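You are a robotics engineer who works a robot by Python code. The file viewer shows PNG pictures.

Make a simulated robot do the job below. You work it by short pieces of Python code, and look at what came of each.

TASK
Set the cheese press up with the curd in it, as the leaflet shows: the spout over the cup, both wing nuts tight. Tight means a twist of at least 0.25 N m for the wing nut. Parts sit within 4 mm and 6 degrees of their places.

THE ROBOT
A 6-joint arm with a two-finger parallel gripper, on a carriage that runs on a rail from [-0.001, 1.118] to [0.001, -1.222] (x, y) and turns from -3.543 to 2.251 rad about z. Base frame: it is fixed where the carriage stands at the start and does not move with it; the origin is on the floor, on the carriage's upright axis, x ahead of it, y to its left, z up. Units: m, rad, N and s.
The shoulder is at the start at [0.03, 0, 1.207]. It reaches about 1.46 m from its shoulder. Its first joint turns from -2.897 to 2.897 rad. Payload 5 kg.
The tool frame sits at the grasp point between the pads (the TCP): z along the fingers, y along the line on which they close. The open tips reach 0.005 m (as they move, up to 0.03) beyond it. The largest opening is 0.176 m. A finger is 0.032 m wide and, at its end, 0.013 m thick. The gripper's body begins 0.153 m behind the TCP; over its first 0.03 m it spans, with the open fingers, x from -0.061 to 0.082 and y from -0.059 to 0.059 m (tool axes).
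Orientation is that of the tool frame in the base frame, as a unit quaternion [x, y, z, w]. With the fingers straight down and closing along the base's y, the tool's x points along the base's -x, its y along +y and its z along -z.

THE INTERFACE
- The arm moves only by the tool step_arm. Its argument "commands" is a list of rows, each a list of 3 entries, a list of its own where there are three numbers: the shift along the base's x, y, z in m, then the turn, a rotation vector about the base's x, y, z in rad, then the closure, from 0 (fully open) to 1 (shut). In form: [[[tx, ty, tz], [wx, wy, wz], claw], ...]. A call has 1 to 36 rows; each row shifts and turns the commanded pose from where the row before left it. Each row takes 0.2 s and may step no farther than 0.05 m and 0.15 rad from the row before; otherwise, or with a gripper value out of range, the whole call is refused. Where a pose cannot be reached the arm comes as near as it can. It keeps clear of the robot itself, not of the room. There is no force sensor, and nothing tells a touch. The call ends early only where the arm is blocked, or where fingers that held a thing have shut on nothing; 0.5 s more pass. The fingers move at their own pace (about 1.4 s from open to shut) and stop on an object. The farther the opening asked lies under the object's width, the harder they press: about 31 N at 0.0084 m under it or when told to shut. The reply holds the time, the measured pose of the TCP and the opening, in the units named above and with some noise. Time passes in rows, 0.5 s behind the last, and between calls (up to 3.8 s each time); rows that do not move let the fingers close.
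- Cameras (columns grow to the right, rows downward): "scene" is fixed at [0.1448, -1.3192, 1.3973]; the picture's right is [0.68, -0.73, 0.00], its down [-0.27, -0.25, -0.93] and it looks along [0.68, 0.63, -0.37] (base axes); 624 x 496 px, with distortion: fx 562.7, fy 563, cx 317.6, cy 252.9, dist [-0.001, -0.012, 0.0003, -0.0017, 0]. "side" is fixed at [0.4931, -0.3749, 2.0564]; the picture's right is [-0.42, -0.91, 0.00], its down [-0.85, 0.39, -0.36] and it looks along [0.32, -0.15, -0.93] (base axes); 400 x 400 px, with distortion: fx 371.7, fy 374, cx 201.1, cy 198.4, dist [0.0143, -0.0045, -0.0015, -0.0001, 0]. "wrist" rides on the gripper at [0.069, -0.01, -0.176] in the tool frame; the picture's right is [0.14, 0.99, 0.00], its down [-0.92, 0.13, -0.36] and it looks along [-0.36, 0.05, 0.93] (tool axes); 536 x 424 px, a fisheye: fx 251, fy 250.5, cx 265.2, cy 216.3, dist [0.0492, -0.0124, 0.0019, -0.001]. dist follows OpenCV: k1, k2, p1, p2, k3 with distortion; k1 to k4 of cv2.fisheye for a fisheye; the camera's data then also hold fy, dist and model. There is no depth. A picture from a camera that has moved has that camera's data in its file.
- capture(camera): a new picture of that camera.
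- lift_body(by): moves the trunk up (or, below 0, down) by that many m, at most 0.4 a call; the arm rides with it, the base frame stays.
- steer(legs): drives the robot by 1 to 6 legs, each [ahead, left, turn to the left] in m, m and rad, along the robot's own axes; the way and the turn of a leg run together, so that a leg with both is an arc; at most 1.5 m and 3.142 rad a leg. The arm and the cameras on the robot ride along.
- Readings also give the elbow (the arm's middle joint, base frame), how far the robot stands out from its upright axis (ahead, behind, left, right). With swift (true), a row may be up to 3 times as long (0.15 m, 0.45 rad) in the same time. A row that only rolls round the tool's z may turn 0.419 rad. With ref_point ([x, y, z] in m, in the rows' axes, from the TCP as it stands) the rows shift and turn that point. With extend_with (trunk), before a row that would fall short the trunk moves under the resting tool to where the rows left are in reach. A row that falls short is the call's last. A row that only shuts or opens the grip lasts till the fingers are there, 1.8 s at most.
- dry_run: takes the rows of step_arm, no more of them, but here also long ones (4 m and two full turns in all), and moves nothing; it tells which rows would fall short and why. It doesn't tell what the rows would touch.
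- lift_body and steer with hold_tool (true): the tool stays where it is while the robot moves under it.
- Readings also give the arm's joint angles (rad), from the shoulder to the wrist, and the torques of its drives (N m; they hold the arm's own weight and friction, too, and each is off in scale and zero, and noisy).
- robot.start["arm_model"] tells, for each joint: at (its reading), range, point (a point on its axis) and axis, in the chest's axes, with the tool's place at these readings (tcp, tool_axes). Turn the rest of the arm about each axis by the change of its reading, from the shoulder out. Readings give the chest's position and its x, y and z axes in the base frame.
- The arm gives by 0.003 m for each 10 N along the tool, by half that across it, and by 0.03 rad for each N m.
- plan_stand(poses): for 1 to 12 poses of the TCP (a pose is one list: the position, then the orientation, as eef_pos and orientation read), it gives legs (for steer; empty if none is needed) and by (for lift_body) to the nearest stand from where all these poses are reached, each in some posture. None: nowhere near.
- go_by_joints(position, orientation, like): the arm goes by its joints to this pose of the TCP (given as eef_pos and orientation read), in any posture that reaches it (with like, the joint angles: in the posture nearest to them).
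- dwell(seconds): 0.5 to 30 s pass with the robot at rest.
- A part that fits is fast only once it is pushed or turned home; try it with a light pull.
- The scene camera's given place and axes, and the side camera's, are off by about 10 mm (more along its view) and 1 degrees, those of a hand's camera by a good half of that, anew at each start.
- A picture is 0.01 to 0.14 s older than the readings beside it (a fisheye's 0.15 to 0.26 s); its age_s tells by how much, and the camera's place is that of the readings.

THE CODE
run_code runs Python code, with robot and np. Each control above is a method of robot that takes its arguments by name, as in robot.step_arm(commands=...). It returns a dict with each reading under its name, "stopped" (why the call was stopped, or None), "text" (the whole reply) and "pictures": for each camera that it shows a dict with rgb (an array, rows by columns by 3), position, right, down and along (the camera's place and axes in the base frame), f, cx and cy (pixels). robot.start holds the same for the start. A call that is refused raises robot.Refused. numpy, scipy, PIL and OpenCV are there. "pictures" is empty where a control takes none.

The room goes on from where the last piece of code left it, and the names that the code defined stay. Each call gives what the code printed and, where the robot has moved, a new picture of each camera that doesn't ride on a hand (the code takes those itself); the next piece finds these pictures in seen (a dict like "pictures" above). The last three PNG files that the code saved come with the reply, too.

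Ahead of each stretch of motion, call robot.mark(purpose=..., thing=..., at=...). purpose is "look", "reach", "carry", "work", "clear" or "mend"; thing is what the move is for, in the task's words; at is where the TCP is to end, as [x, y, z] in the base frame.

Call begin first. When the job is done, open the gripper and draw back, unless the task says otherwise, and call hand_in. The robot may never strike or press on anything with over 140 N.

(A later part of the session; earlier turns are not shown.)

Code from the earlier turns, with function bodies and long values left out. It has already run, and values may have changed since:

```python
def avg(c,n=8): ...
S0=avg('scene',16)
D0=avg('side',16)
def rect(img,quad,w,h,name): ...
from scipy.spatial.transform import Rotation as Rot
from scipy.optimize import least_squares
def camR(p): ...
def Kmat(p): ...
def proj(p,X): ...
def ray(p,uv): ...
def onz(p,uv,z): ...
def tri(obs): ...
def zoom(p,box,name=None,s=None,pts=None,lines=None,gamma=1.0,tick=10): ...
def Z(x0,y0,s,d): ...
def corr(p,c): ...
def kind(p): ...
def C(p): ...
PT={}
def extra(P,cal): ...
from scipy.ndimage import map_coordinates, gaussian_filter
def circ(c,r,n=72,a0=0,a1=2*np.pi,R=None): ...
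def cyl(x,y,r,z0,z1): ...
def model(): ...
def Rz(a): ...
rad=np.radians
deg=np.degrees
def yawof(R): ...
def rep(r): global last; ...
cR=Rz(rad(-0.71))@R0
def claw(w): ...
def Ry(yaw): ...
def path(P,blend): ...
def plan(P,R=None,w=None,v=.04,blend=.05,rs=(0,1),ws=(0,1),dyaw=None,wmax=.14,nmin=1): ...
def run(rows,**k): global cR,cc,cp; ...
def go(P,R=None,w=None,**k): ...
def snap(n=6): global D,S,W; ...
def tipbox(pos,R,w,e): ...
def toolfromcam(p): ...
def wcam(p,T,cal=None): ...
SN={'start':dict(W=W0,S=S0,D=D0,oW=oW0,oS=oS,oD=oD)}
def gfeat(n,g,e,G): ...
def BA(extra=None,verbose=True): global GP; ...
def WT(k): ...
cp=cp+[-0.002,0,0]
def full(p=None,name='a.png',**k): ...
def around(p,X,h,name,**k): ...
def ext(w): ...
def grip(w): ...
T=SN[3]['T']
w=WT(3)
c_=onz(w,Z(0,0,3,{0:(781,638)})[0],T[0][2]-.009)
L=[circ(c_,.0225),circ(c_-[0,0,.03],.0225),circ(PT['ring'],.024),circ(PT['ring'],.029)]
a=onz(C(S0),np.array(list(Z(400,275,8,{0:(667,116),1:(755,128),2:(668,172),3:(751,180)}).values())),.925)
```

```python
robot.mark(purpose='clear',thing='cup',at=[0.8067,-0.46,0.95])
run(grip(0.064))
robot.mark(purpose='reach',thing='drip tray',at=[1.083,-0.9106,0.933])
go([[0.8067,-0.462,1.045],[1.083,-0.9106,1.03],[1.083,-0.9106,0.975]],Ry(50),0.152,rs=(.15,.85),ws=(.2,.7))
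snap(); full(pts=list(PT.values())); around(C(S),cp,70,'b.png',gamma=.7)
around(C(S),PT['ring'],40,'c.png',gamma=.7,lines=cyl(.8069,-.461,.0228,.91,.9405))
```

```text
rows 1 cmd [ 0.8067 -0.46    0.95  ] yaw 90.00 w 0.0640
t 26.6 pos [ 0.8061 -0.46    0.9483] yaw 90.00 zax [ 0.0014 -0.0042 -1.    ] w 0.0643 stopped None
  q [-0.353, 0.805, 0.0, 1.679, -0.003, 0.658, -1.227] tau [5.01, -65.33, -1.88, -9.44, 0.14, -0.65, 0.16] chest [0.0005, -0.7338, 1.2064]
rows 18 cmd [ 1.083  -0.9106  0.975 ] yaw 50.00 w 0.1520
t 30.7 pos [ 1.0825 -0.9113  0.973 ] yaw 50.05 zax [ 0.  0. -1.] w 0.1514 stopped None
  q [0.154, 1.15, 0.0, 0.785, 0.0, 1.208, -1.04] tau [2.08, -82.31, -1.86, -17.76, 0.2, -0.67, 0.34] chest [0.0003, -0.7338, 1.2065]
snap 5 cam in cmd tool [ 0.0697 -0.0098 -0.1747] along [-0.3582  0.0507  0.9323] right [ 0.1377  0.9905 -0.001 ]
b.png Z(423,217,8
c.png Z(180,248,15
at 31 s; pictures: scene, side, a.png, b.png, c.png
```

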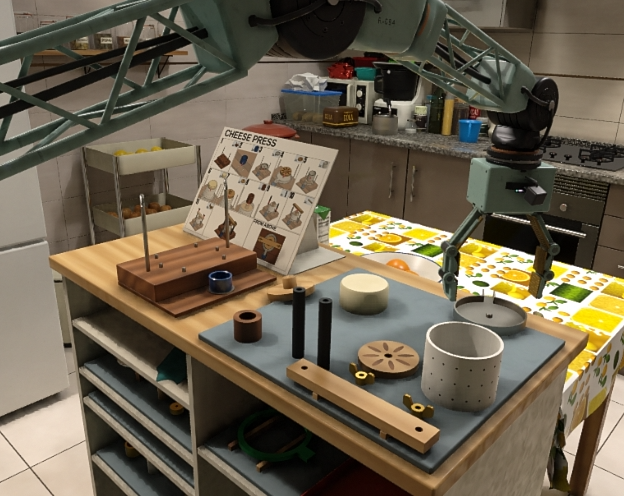

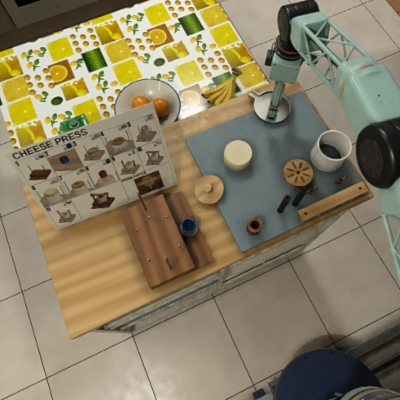

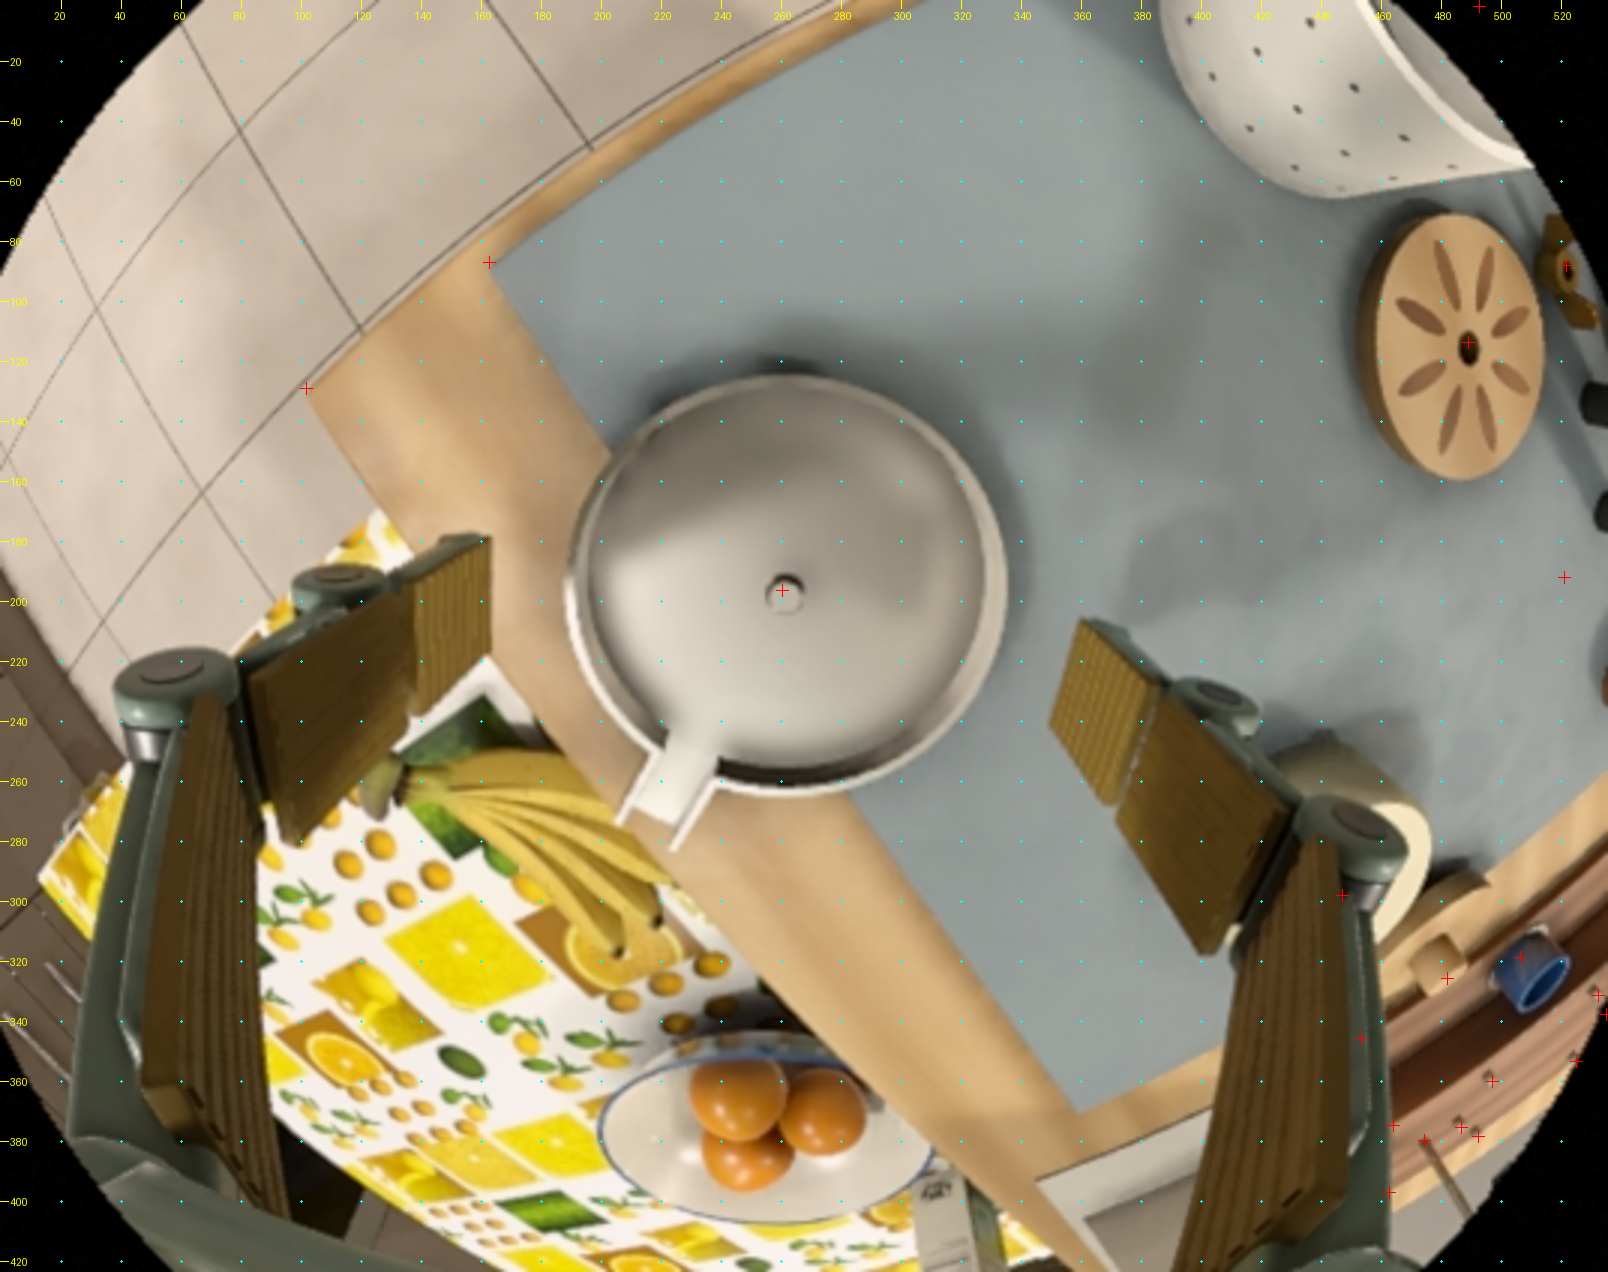

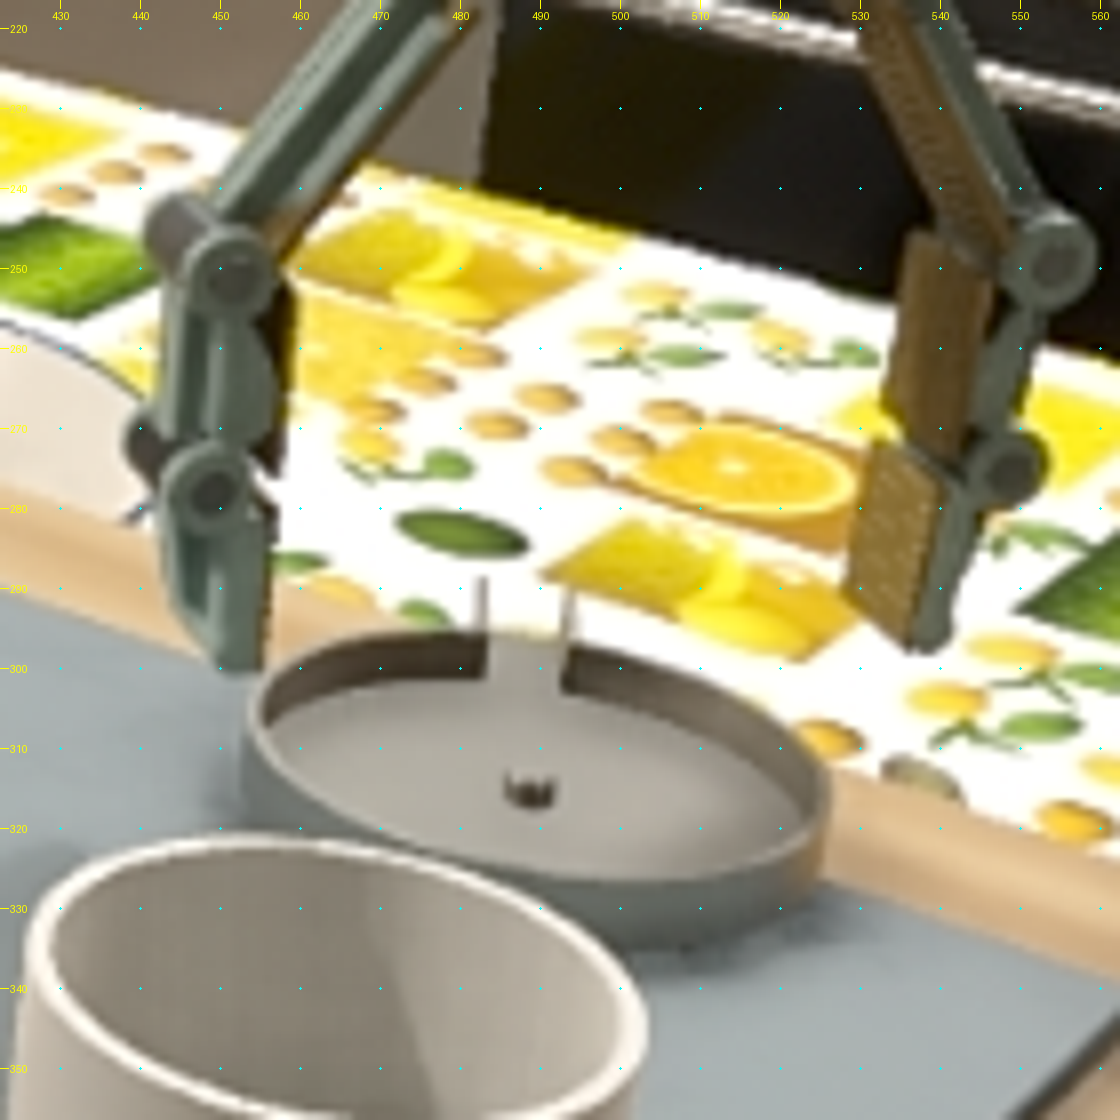

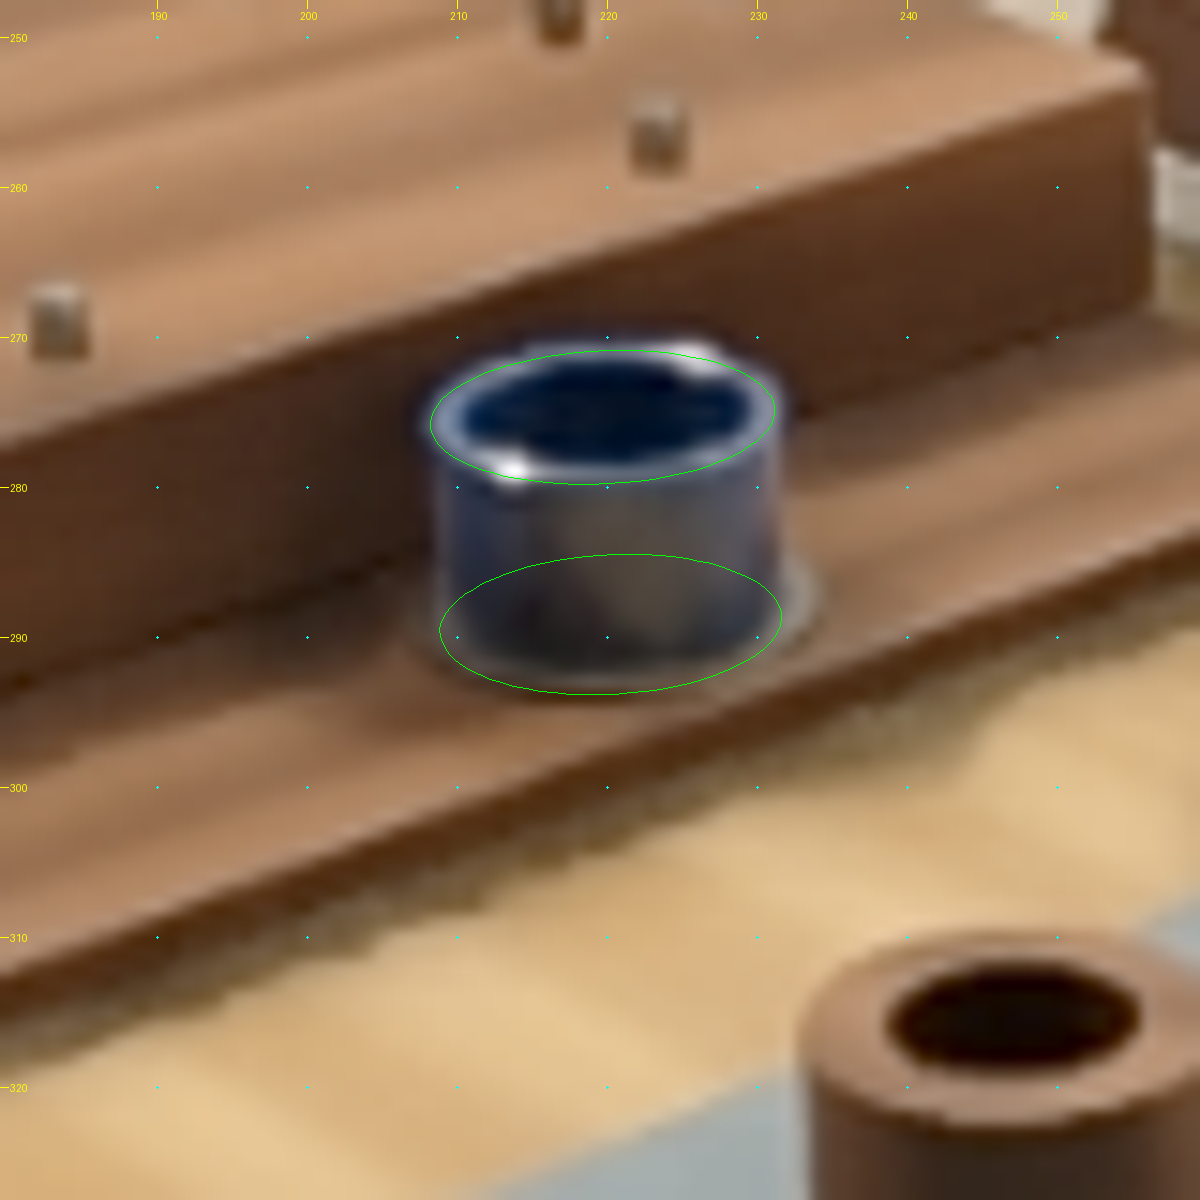

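```python
SN[5]=dict(W=W,S=S,D=D,oD={},
 oW=Z(0,0,3,{'tpin':(785,599),'disc':(1469,348),'n1':(1568,272),'mpm':(486,268),'Tpm':(304,395),'pf':(1491,1081),'pe':(1462,1126),'pc':(1597,996),'pa':(1576,1061),'mpp':(1079,1114),'#k-':(338,573),'#k+':(1213,693),'#j-':(171,668),'#j+':(1359,821),'#t-':(491,537),'#u-':(491,651),'#t+':(1081,619),'#u+':(1049,724)}),
 oS=Z(423,217,8,{'#k+':(210,494),'#j+':(235,271),'#k-':(1013,469),'#j-':(1054,259),'#t-':(914,651)}))
SN[3]['oW'].update(Z(0,0,3,{'mpp':(73,224)})); SN[1]['oW'].update(Z(0,0,3,{'mpp':(815,1111),'mpm':(113,762)})); SN[0]['oW'].update(Z(0,0,3,{'mpp':(826,1061)}))
BA(extra)
T=SN[5]['T']; w=WT(5)
def edgefit(p,c,r,arcs=[(0,360)],sign=0,rng=2.5,fixr=False,R=None,n=90,ch=None,it=3):
    # fit x,y(,r) of a level circle to the image edge; sign=+1: brighter outside
    g=p['rgb'].astype(float); g=g.mean(2) if ch is None else g@np.array(ch,float)
    c=np.array(c,float); a=np.concatenate([np.arange(rad(a0),rad(a1),2*np.pi/n) for a0,a1 in arcs]); U=np.c_[np.cos(a),np.sin(a),0*a]
    if R is not None: U=U@R.T
    for k in range(it):
        q=proj(p,c+r*U); t=proj(p,c+r*U+1e-4*np.cross([0,0,1],U))-q; nn=np.c_[t[:,1],-t[:,0]]; nn/=np.linalg.norm(nn,axis=1)[:,None]
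        nn*=np.sign(((proj(p,c+1.01*r*U)-q)*nn).sum(1))[:,None]
        s=np.arange(-rng,rng+.01,.1); G=lambda d: map_coordinates(g,[q[:,1,None]+nn[:,1,None]*(s+d),q[:,0,None]+nn[:,0,None]*(s+d)],order=3)
        gr=G(.5)-G(-.5); gr=np.abs(gr) if sign==0 else gr*sign
        i=gr.argmax(1); wt=np.clip(gr.max(1)/max(np.median(gr.max(1)),1),0,1)*((i>0)&(i<len(s)-1)); E=q+nn*s[i][:,None]
        f=lambda x: np.r_[wt*((proj(p,np.r_[x[:2],c[2]]+x[2]*U)-E)*nn).sum(1),(x[2]-r)*(1e6 if fixr else 1)]
        o=least_squares(f,np.r_[c[:2],r],loss='cauchy',f_scale=.3,x_scale=.001); c[:2]=o.x[:2]; r=o.x[2]; rng=max(1.2,rng*.7)
    return c,r,np.median(np.abs(o.fun))
tc,tr,e=edgefit(w,[*PT['tpin'][:2],.9245],.0665,sign=-1,ch=[0,0,1]); print(tc,tr,e)
a=onz(w,np.array(list(Z(0,0,3,{0:(620,823),1:(673,850)}).values())),.9245); print(a,deg(np.arctan2(*(a.mean(0)-tc)[1::-1])))
L=cyl(*tc[:2],tr,.909,.9245)+[circ([*tc[:2],.912],tr-.003)]
around(w,tc,90,'a.png',lines=L); around(C(S),tc,50,'b.png',lines=L)
```

```text
start T [ 0.4113 -0.7241  1.1804] -cam [ 1.5  0.6  0.3 -0.6 -0.9  1. ] -eef [-0.6 -0.  -0.2] -cmd [0. 0. 0.] w 0.1759 g 0.1775 e 0.0048
    W rms 0.38 {'kpm': [-1.0, -0.3], '#t-': [-1.1, -0.2], '#u-': [-0.1, 1.1], '#u+': [-1.0, 0.2], '#k+': [-1.0, -0.4]}
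    S rms 0.34 {'#t+': [1.7, -0.2], '#u+': [1.0, -0.3]}
    D rms 0.21 {}
0 T [ 0.6966 -0.7592  1.1406] -cam [-0.5 -0.7 -0.4  0.3  2.1  0.6] -eef [-0.7  1.4  0.5] -cmd [-3.4  0.8  0.6] w 0.0996 g 0.1010 e 0.0260
    W rms 0.42 {'#t-': [-0.6, -1.2], '#u-': [-0.3, -1.5], '#u+': [0.1, -1.4], '#j-': [0.2, 1.1]}
    S rms 0.42 {'#t+': [-0.9, -0.2]}
1 T [ 0.8122 -0.7643  1.02  ] -cam [ 1.1  0.9 -1.5 -0.5 -1.8  0.9] -eef [1.  0.5 0.3] -cmd [0.6 0.7 0. ] w 0.0630 g 0.0640 e 0.0301
    W rms 0.30 {'#u+': [-0.9, -0.4]}
    S rms 0.27 {}
3 T [ 0.8063 -0.4624  0.9742] -cam [-0.8 -0.7 -0.6 -2.9  2.2 -0.6] -eef [-0.6  0.1  1.2] -cmd [-0.1  0.3 -0.8] w 0.0442 g 0.0451 e 0.0306
    W rms 0.35 {'#t-': [1.4, 0.6]}
    S rms 0.27 {}
5 T [ 1.0825 -0.9123  0.9734] -cam [-0.1 -1.1 -0.3  1.8  0.6 -0.2] -eef [-0.  -1.   0.4] -cmd [-0.5 -1.7 -1.6] w 0.1514 g 0.1531 e 0.0146
    W rms 0.32 {'#k+': [1.2, 0.1]}
    S rms 0.55 {'#j+': [-0.1, 0.9], '#t-': [-1.1, -0.2]}
scene [ 0.0047 -0.0036  0.0262  0.0119  0.0118 -0.0238] [0.0011 0.0015 0.0014 0.0014 0.0011 0.0009]
side [-0.0017  0.0015  0.0021 -0.0141 -0.0104  0.0013] [0.0031 0.0026 0.0022 0.0022 0.0026 0.0013]
wrist [ 0.0038 -0.0016  0.0124 -0.0093  0.0032 -0.0048] [0.0002 0.0005 0.0011 0.0014 0.0011 0.0008]
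[ 0.0158  0.0167  0.0174 -0.044   0.0166  0.0187 -0.0944]
Tpm [ 1.191  -1.0594  0.8955] [1.  0.9 1.6]
blk [ 0.7198 -0.6464  0.9495] [0.5 0.5 1.3]
cup [ 0.8104 -0.7639  0.9405] [0.5 0.5 1.4]
curd [ 0.9584 -0.7087  0.9568] [1.  0.6 1.5]
disc [ 0.8246 -0.8662  0.9225] [0.5 0.5 1.3]
h1 [ 0.6886 -0.8112  0.9358] [0.5 0.5 1.3]
h2 [ 0.689  -1.0114  0.9357] [0.6 0.7 1.3]
kmm [ 0.6797 -0.4261  0.9476] [0.6 0.7 1.3]
knob [ 0.8957 -0.5674  0.944 ] [0.6 0.6 1.4]
kpm [ 0.9336 -0.4271  0.948 ] [0.8 0.8 1.4]
kpp [ 0.9343 -0.2833  0.9479] [1.1 1.2 1.4]
lmm [ 0.6798 -0.4901  0.908 ] [0.5 0.6 1.3]
lpm [ 0.9345 -0.4904  0.9078] [0.7 0.7 1.4]
mmp [ 0.6663 -0.578   0.9083] [0.5 0.5 1.3]
mpm [ 1.1058 -1.0449  0.9086] [0.8 0.8 1.4]
mpp [ 1.1045 -0.5766  0.9098] [0.8 0.7 1.4]
n1 [ 0.7499 -0.8712  0.9233] [0.5 0.5 1.3]
n2 [ 0.7421 -0.9763  0.9229] [0.6 0.6 1.3]
pa [ 0.7576 -0.3082  0.9562] [0.6 0.9 1.4]
pb [ 0.7364 -0.3583  0.956 ] [0.6 0.8 1.3]
pc [ 0.7572 -0.4085  0.956 ] [0.6 0.8 1.3]
pd [ 0.8579 -0.3081  0.956 ] [0.7 0.9 1.4]
pe [ 0.8782 -0.3594  0.9561] [0.7 0.9 1.4]
pf [ 0.8572 -0.409   0.9558] [0.6 0.8 1.3]
rFb [ 0.9063 -0.3596  0.9487] [0.8 0.9 1.4]
rFt [ 0.9061 -0.3597  1.1044] [0.9 0.9 1.4]
rNb [ 0.7069 -0.3585  0.9484] [0.6 0.8 1.4]
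rNt [ 0.7071 -0.3587  1.1049] [0.6 0.9 1.4]
ring [ 0.8065 -0.4612  0.9129] [0.7 0.9 1.4]
t1 [ 0.7363 -0.7512  1.0284] [0.4 0.4 1.2]
t2 [ 0.7363 -0.8061  1.0282] [0.5 0.4 1.2]
tpin [ 1.0835 -0.9091  0.9195] [0.7 0.6 1.4]
[ 1.0837 -0.9085  0.9245] 0.06719649846714311 0.07460288288836645
[[ 1.1744 -0.8719  0.9245]
 [ 1.1651 -0.853   0.9245]] 28.15860760947531
a.png Z(171,111,6
b.png Z(438,261,12
at 31 s; pictures: a.png, b.png
```

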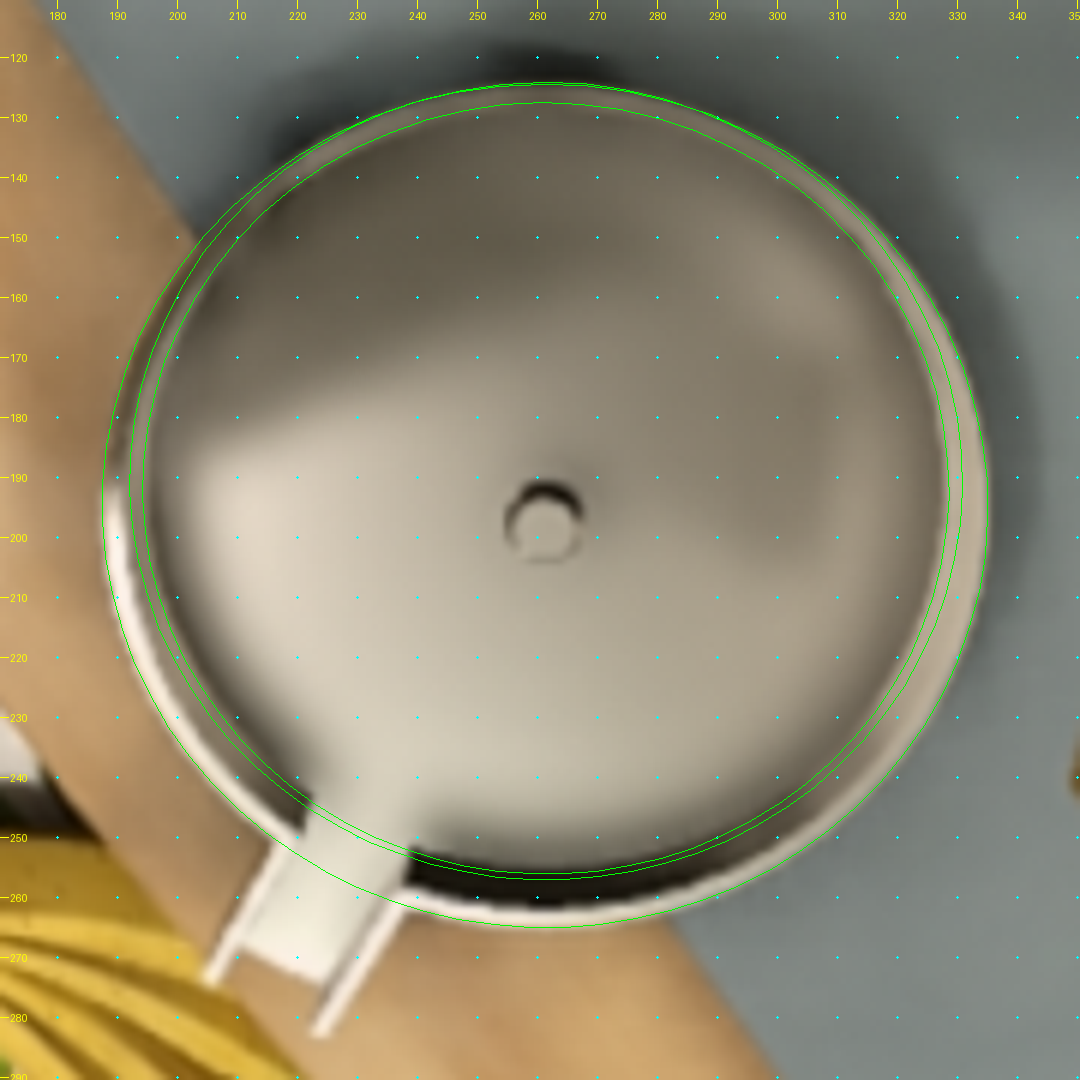

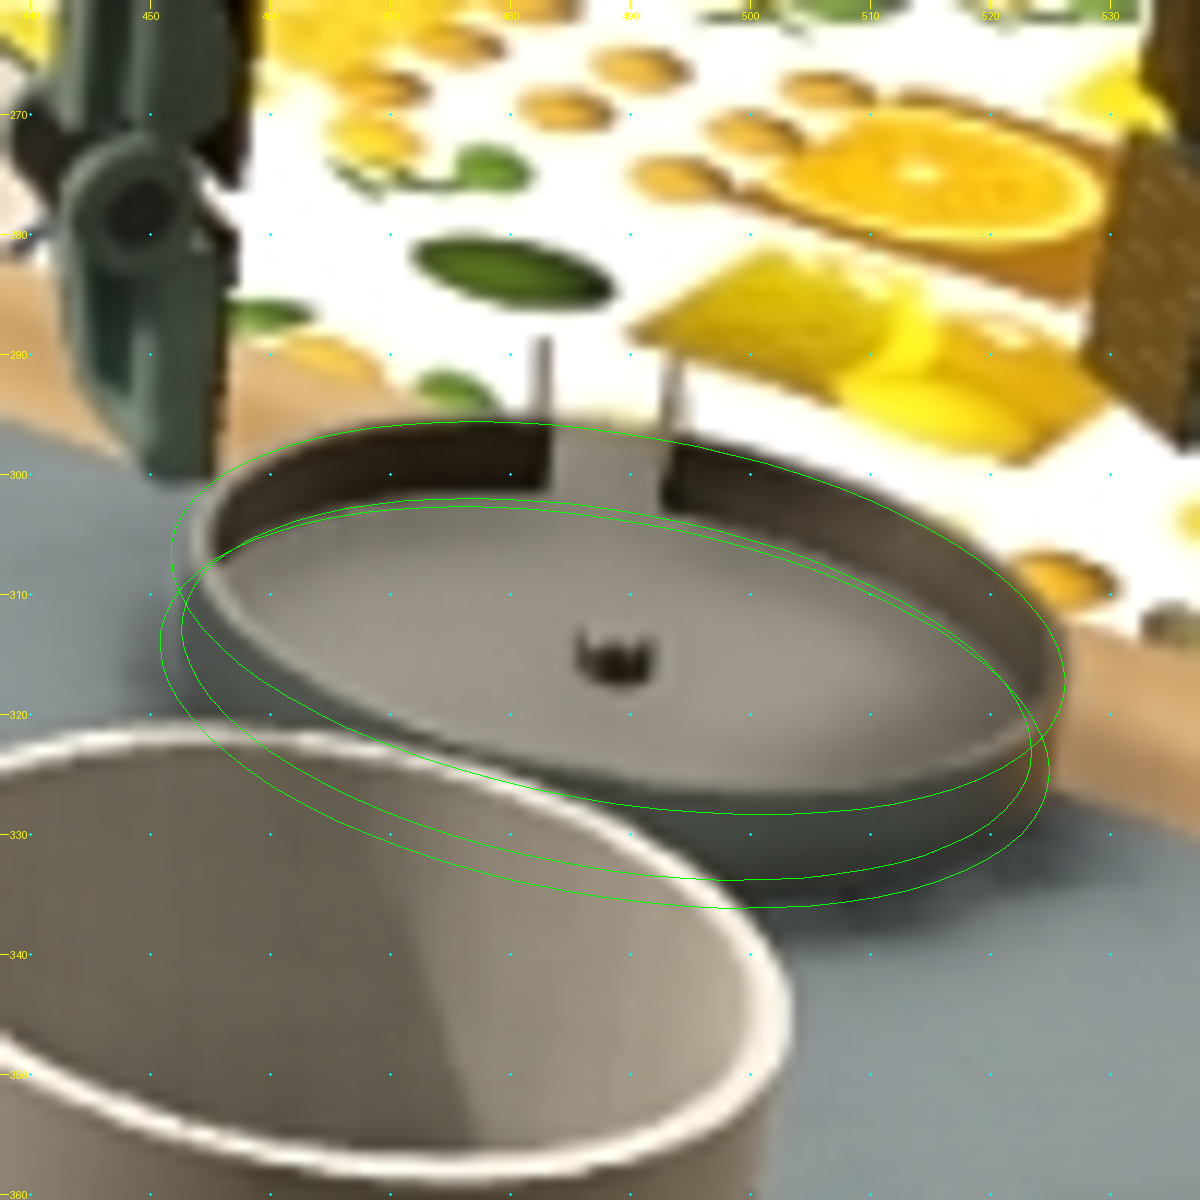

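```python
def gpts(w):
    e=ext(w); P=[]
    for s in (1,-1):
        for x in np.linspace(-.017,.017,5):
            for z in np.linspace(0,.107,18):
                t=min(.032,.013+z*.45)
                for y in np.linspace(0,t,4): P.append([x,s*(w/2+y),e-z])
            for t in np.linspace(0,1,10):
                for dy in (-.018,0,.014): P.append([x,s*((w/2+.019)*(1-t)+.043*t+dy),(e-.094)*(1-t)-.158*t])
    for x in np.linspace(-.061,.095,14):
        for y in np.linspace(-.06,.06,11):
            for z in (-.15,-.2,-.25): P.append([x,y,z])
    return np.array(P)
def dcyl(P,x,y,r,zt):
    a=np.hypot(P[:,0]-x,P[:,1]-y)-r; b=P[:,2]-zt
    return np.where((a<0)&(b<0),np.maximum(a,b),np.hypot(np.maximum(a,0),np.maximum(b,0))).min()
mo=tri([(C(S0),Z(380,275,6,{0:(510,392)})[0]),(C(D0),Z(210,65,7,{0:(872,563)})[0]),(WT(1),Z(0,0,3,{0:(145,353)})[0])])[0]
LF=np.array([tri([(C(S0),np.array(a)/2-.5),(C(D0),np.array(b)/2-.5)])[0] for a,b in zip([[449,253],[679,299],[574,551],[365,459]],[[12,305],[305,206],[357,368],[113,459]])]); print(LF,mo)
LFP=np.array([(LF[0]*(1-a)+LF[1]*a)*(1-b)+(LF[3]*(1-a)+LF[2]*a)*b for a in np.linspace(0,1,60) for b in np.linspace(0,1,45)])
from scipy.spatial import cKDTree
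LFT=cKDTree(LFP)
OB={'rN':(.707,-.3586,.0045,1.105),'rF':(.9063,-.3596,.0045,1.105),'t1':(.7363,-.7512,.0098,1.029),'t2':(.7363,-.8061,.0098,1.029),'mould':(mo[0],mo[1],.055,mo[2]),'curd':(.9584,-.7087,.047,.957),'fol':(.8957,-.572,.05,.945),'blk':(.7198,-.6464,.024,.95),'cup':(.8066,-.461,.023,.941),'disc':(.8246,-.8662,.049,.923)}
def clear(rows,held=None,wmin=0,skip=()):
    p=cp.copy(); R=cR.copy(); best={}
    for i,(t,w_,c) in enumerate(rows):
        G=gpts(max(wmin,(1-c)*.176)); G=G if held is None else np.r_[G,held]
        for k in range(4):
            p=p+np.array(t)/4; R=Rot.from_rotvec(np.array(w_)/4).as_matrix()@R; P=G@R.T+p
            ds={n:dcyl(P,*o) for n,o in OB.items() if n not in skip}; ds['leaf']=LFT.query(P)[0].min()
            for n,d in ds.items():
                if d<best.get(n,(9,))[0]: best[n]=(d,i)
    print('clearance',{n:(round(d*1000),i) for n,(d,i) in best.items() if d<.05},'rows',len(rows)); return min(d for d,i in best.values())
robot.mark(purpose='reach',thing='drip tray',at=[1.084,-0.908,0.935])
run(plan([1.084,-0.908,0.935],v=.02)+grip(0.123))
snap(); around(C(W),cp,110,'a.png',gamma=.8)
assert 0.126<last['grip_width']<0.136
held=np.r_[circ([0,0,.024],.066),circ([0,0,.008],.066),(np.array([[1.1744,-.8719,.91],[1.1651,-.853,.91]])-cp)@cR]
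rows=plan([[1.084,-0.908,1.025],[0.8072,-0.56,1.04],[0.8072,-0.3586,1.04],[0.8072,-0.3586,0.993]],dyaw=-118.6,rs=(.1,.99))
clear(rows,held,.132)
```

```text
[[ 1.1306 -0.0812  1.1651]
 [ 1.115  -0.4981  1.1632]
 [ 0.9633 -0.4919  0.9042]
 [ 0.9824 -0.0733  0.9038]] [ 0.8363 -0.9847  0.9909]
rows 5 cmd [ 1.084 -0.908  0.935] yaw 50.00 w 0.1230
t 32.6 pos [ 1.0857 -0.9079  0.9345] yaw 49.95 zax [ 0.0035 -0.0028 -1.    ] w 0.131 stopped None
  q [0.15, 1.183, 0.0, 0.791, -0.002, 1.166, -1.035] tau [3.05, -79.09, -2.7, -17.13, 0.43, -0.95, 0.36] chest [0.0004, -0.7338, 1.2064]
snap 6 cam in cmd tool [ 0.0682 -0.0104 -0.1784] along [-0.3589  0.0461  0.9323] right [0.1369 0.9905 0.0037]
a.png Z(151,106,5
clearance {'rN': (15, 20), 'rF': (3, 18), 'curd': (48, 5), 'cup': (27, 20)} rows 21
at 33 s; pictures: scene, side, a.png
```

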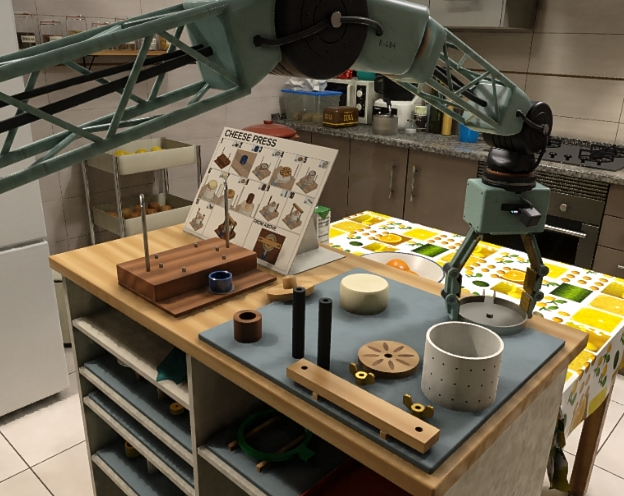

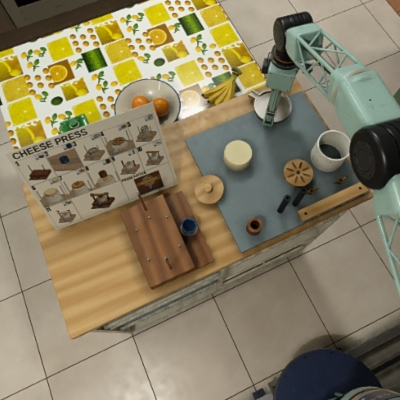

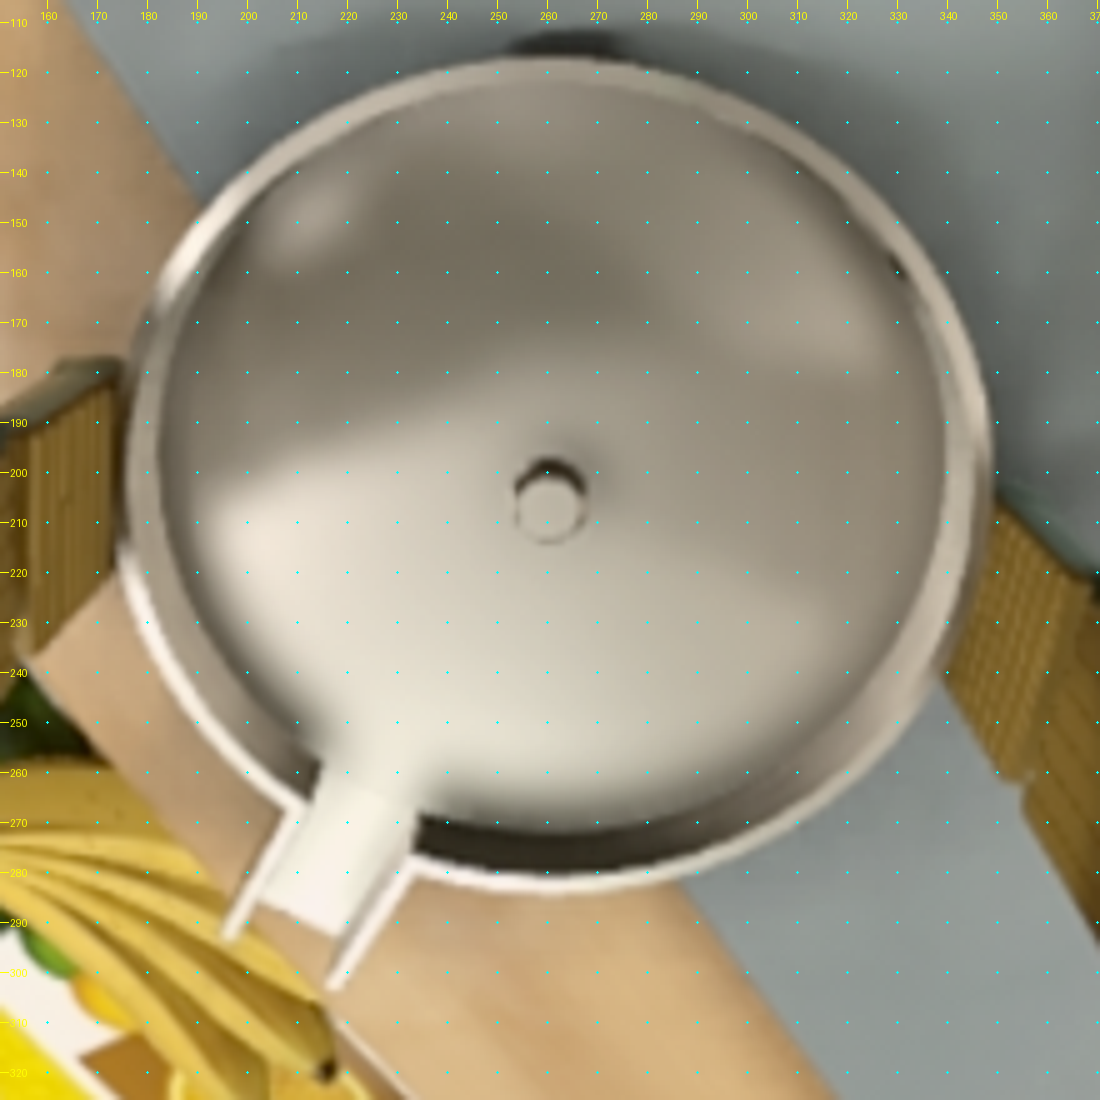

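```python
rows=plan([[1.084,-0.908,1.0],[0.8072,-0.3586,1.175],[0.8072,-0.3586,0.990]],dyaw=-118.6,rs=(.06,.78),blend=.04)
assert clear(rows,held,.132)>.01
robot.mark(purpose='carry',thing='drip tray',at=[0.8072,-0.3586,0.973])
run(rows)
snap(); full(pts=list(PT.values())); around(C(S),cp,70,'b.png',gamma=.7)
```

```text
clearance {'rN': (15, 19), 'rF': (16, 19), 'cup': (24, 22)} rows 23
rows 23 cmd [ 0.8072 -0.3586  0.99  ] yaw -68.60 w 0.1230
t 37.7 pos [ 0.808  -0.3554  0.9899] yaw -68.56 zax [ 0.0017 -0.0011 -1.    ] w 0.131 stopped None
  q [-0.466, 0.808, 0.0, 1.55, 0.0, 0.784, 1.651] tau [3.02, -66.6, -2.5, -10.81, 0.15, -0.83, 0.07] chest [0.0004, -0.7339, 1.2065]
snap 7 cam in cmd tool [ 0.0718 -0.0085 -0.1759] along [-0.3595  0.0505  0.9318] right [ 0.1353  0.9908 -0.0014]
b.png Z(119,170,8
at 38 s; pictures: scene, side, a.png, b.png
```

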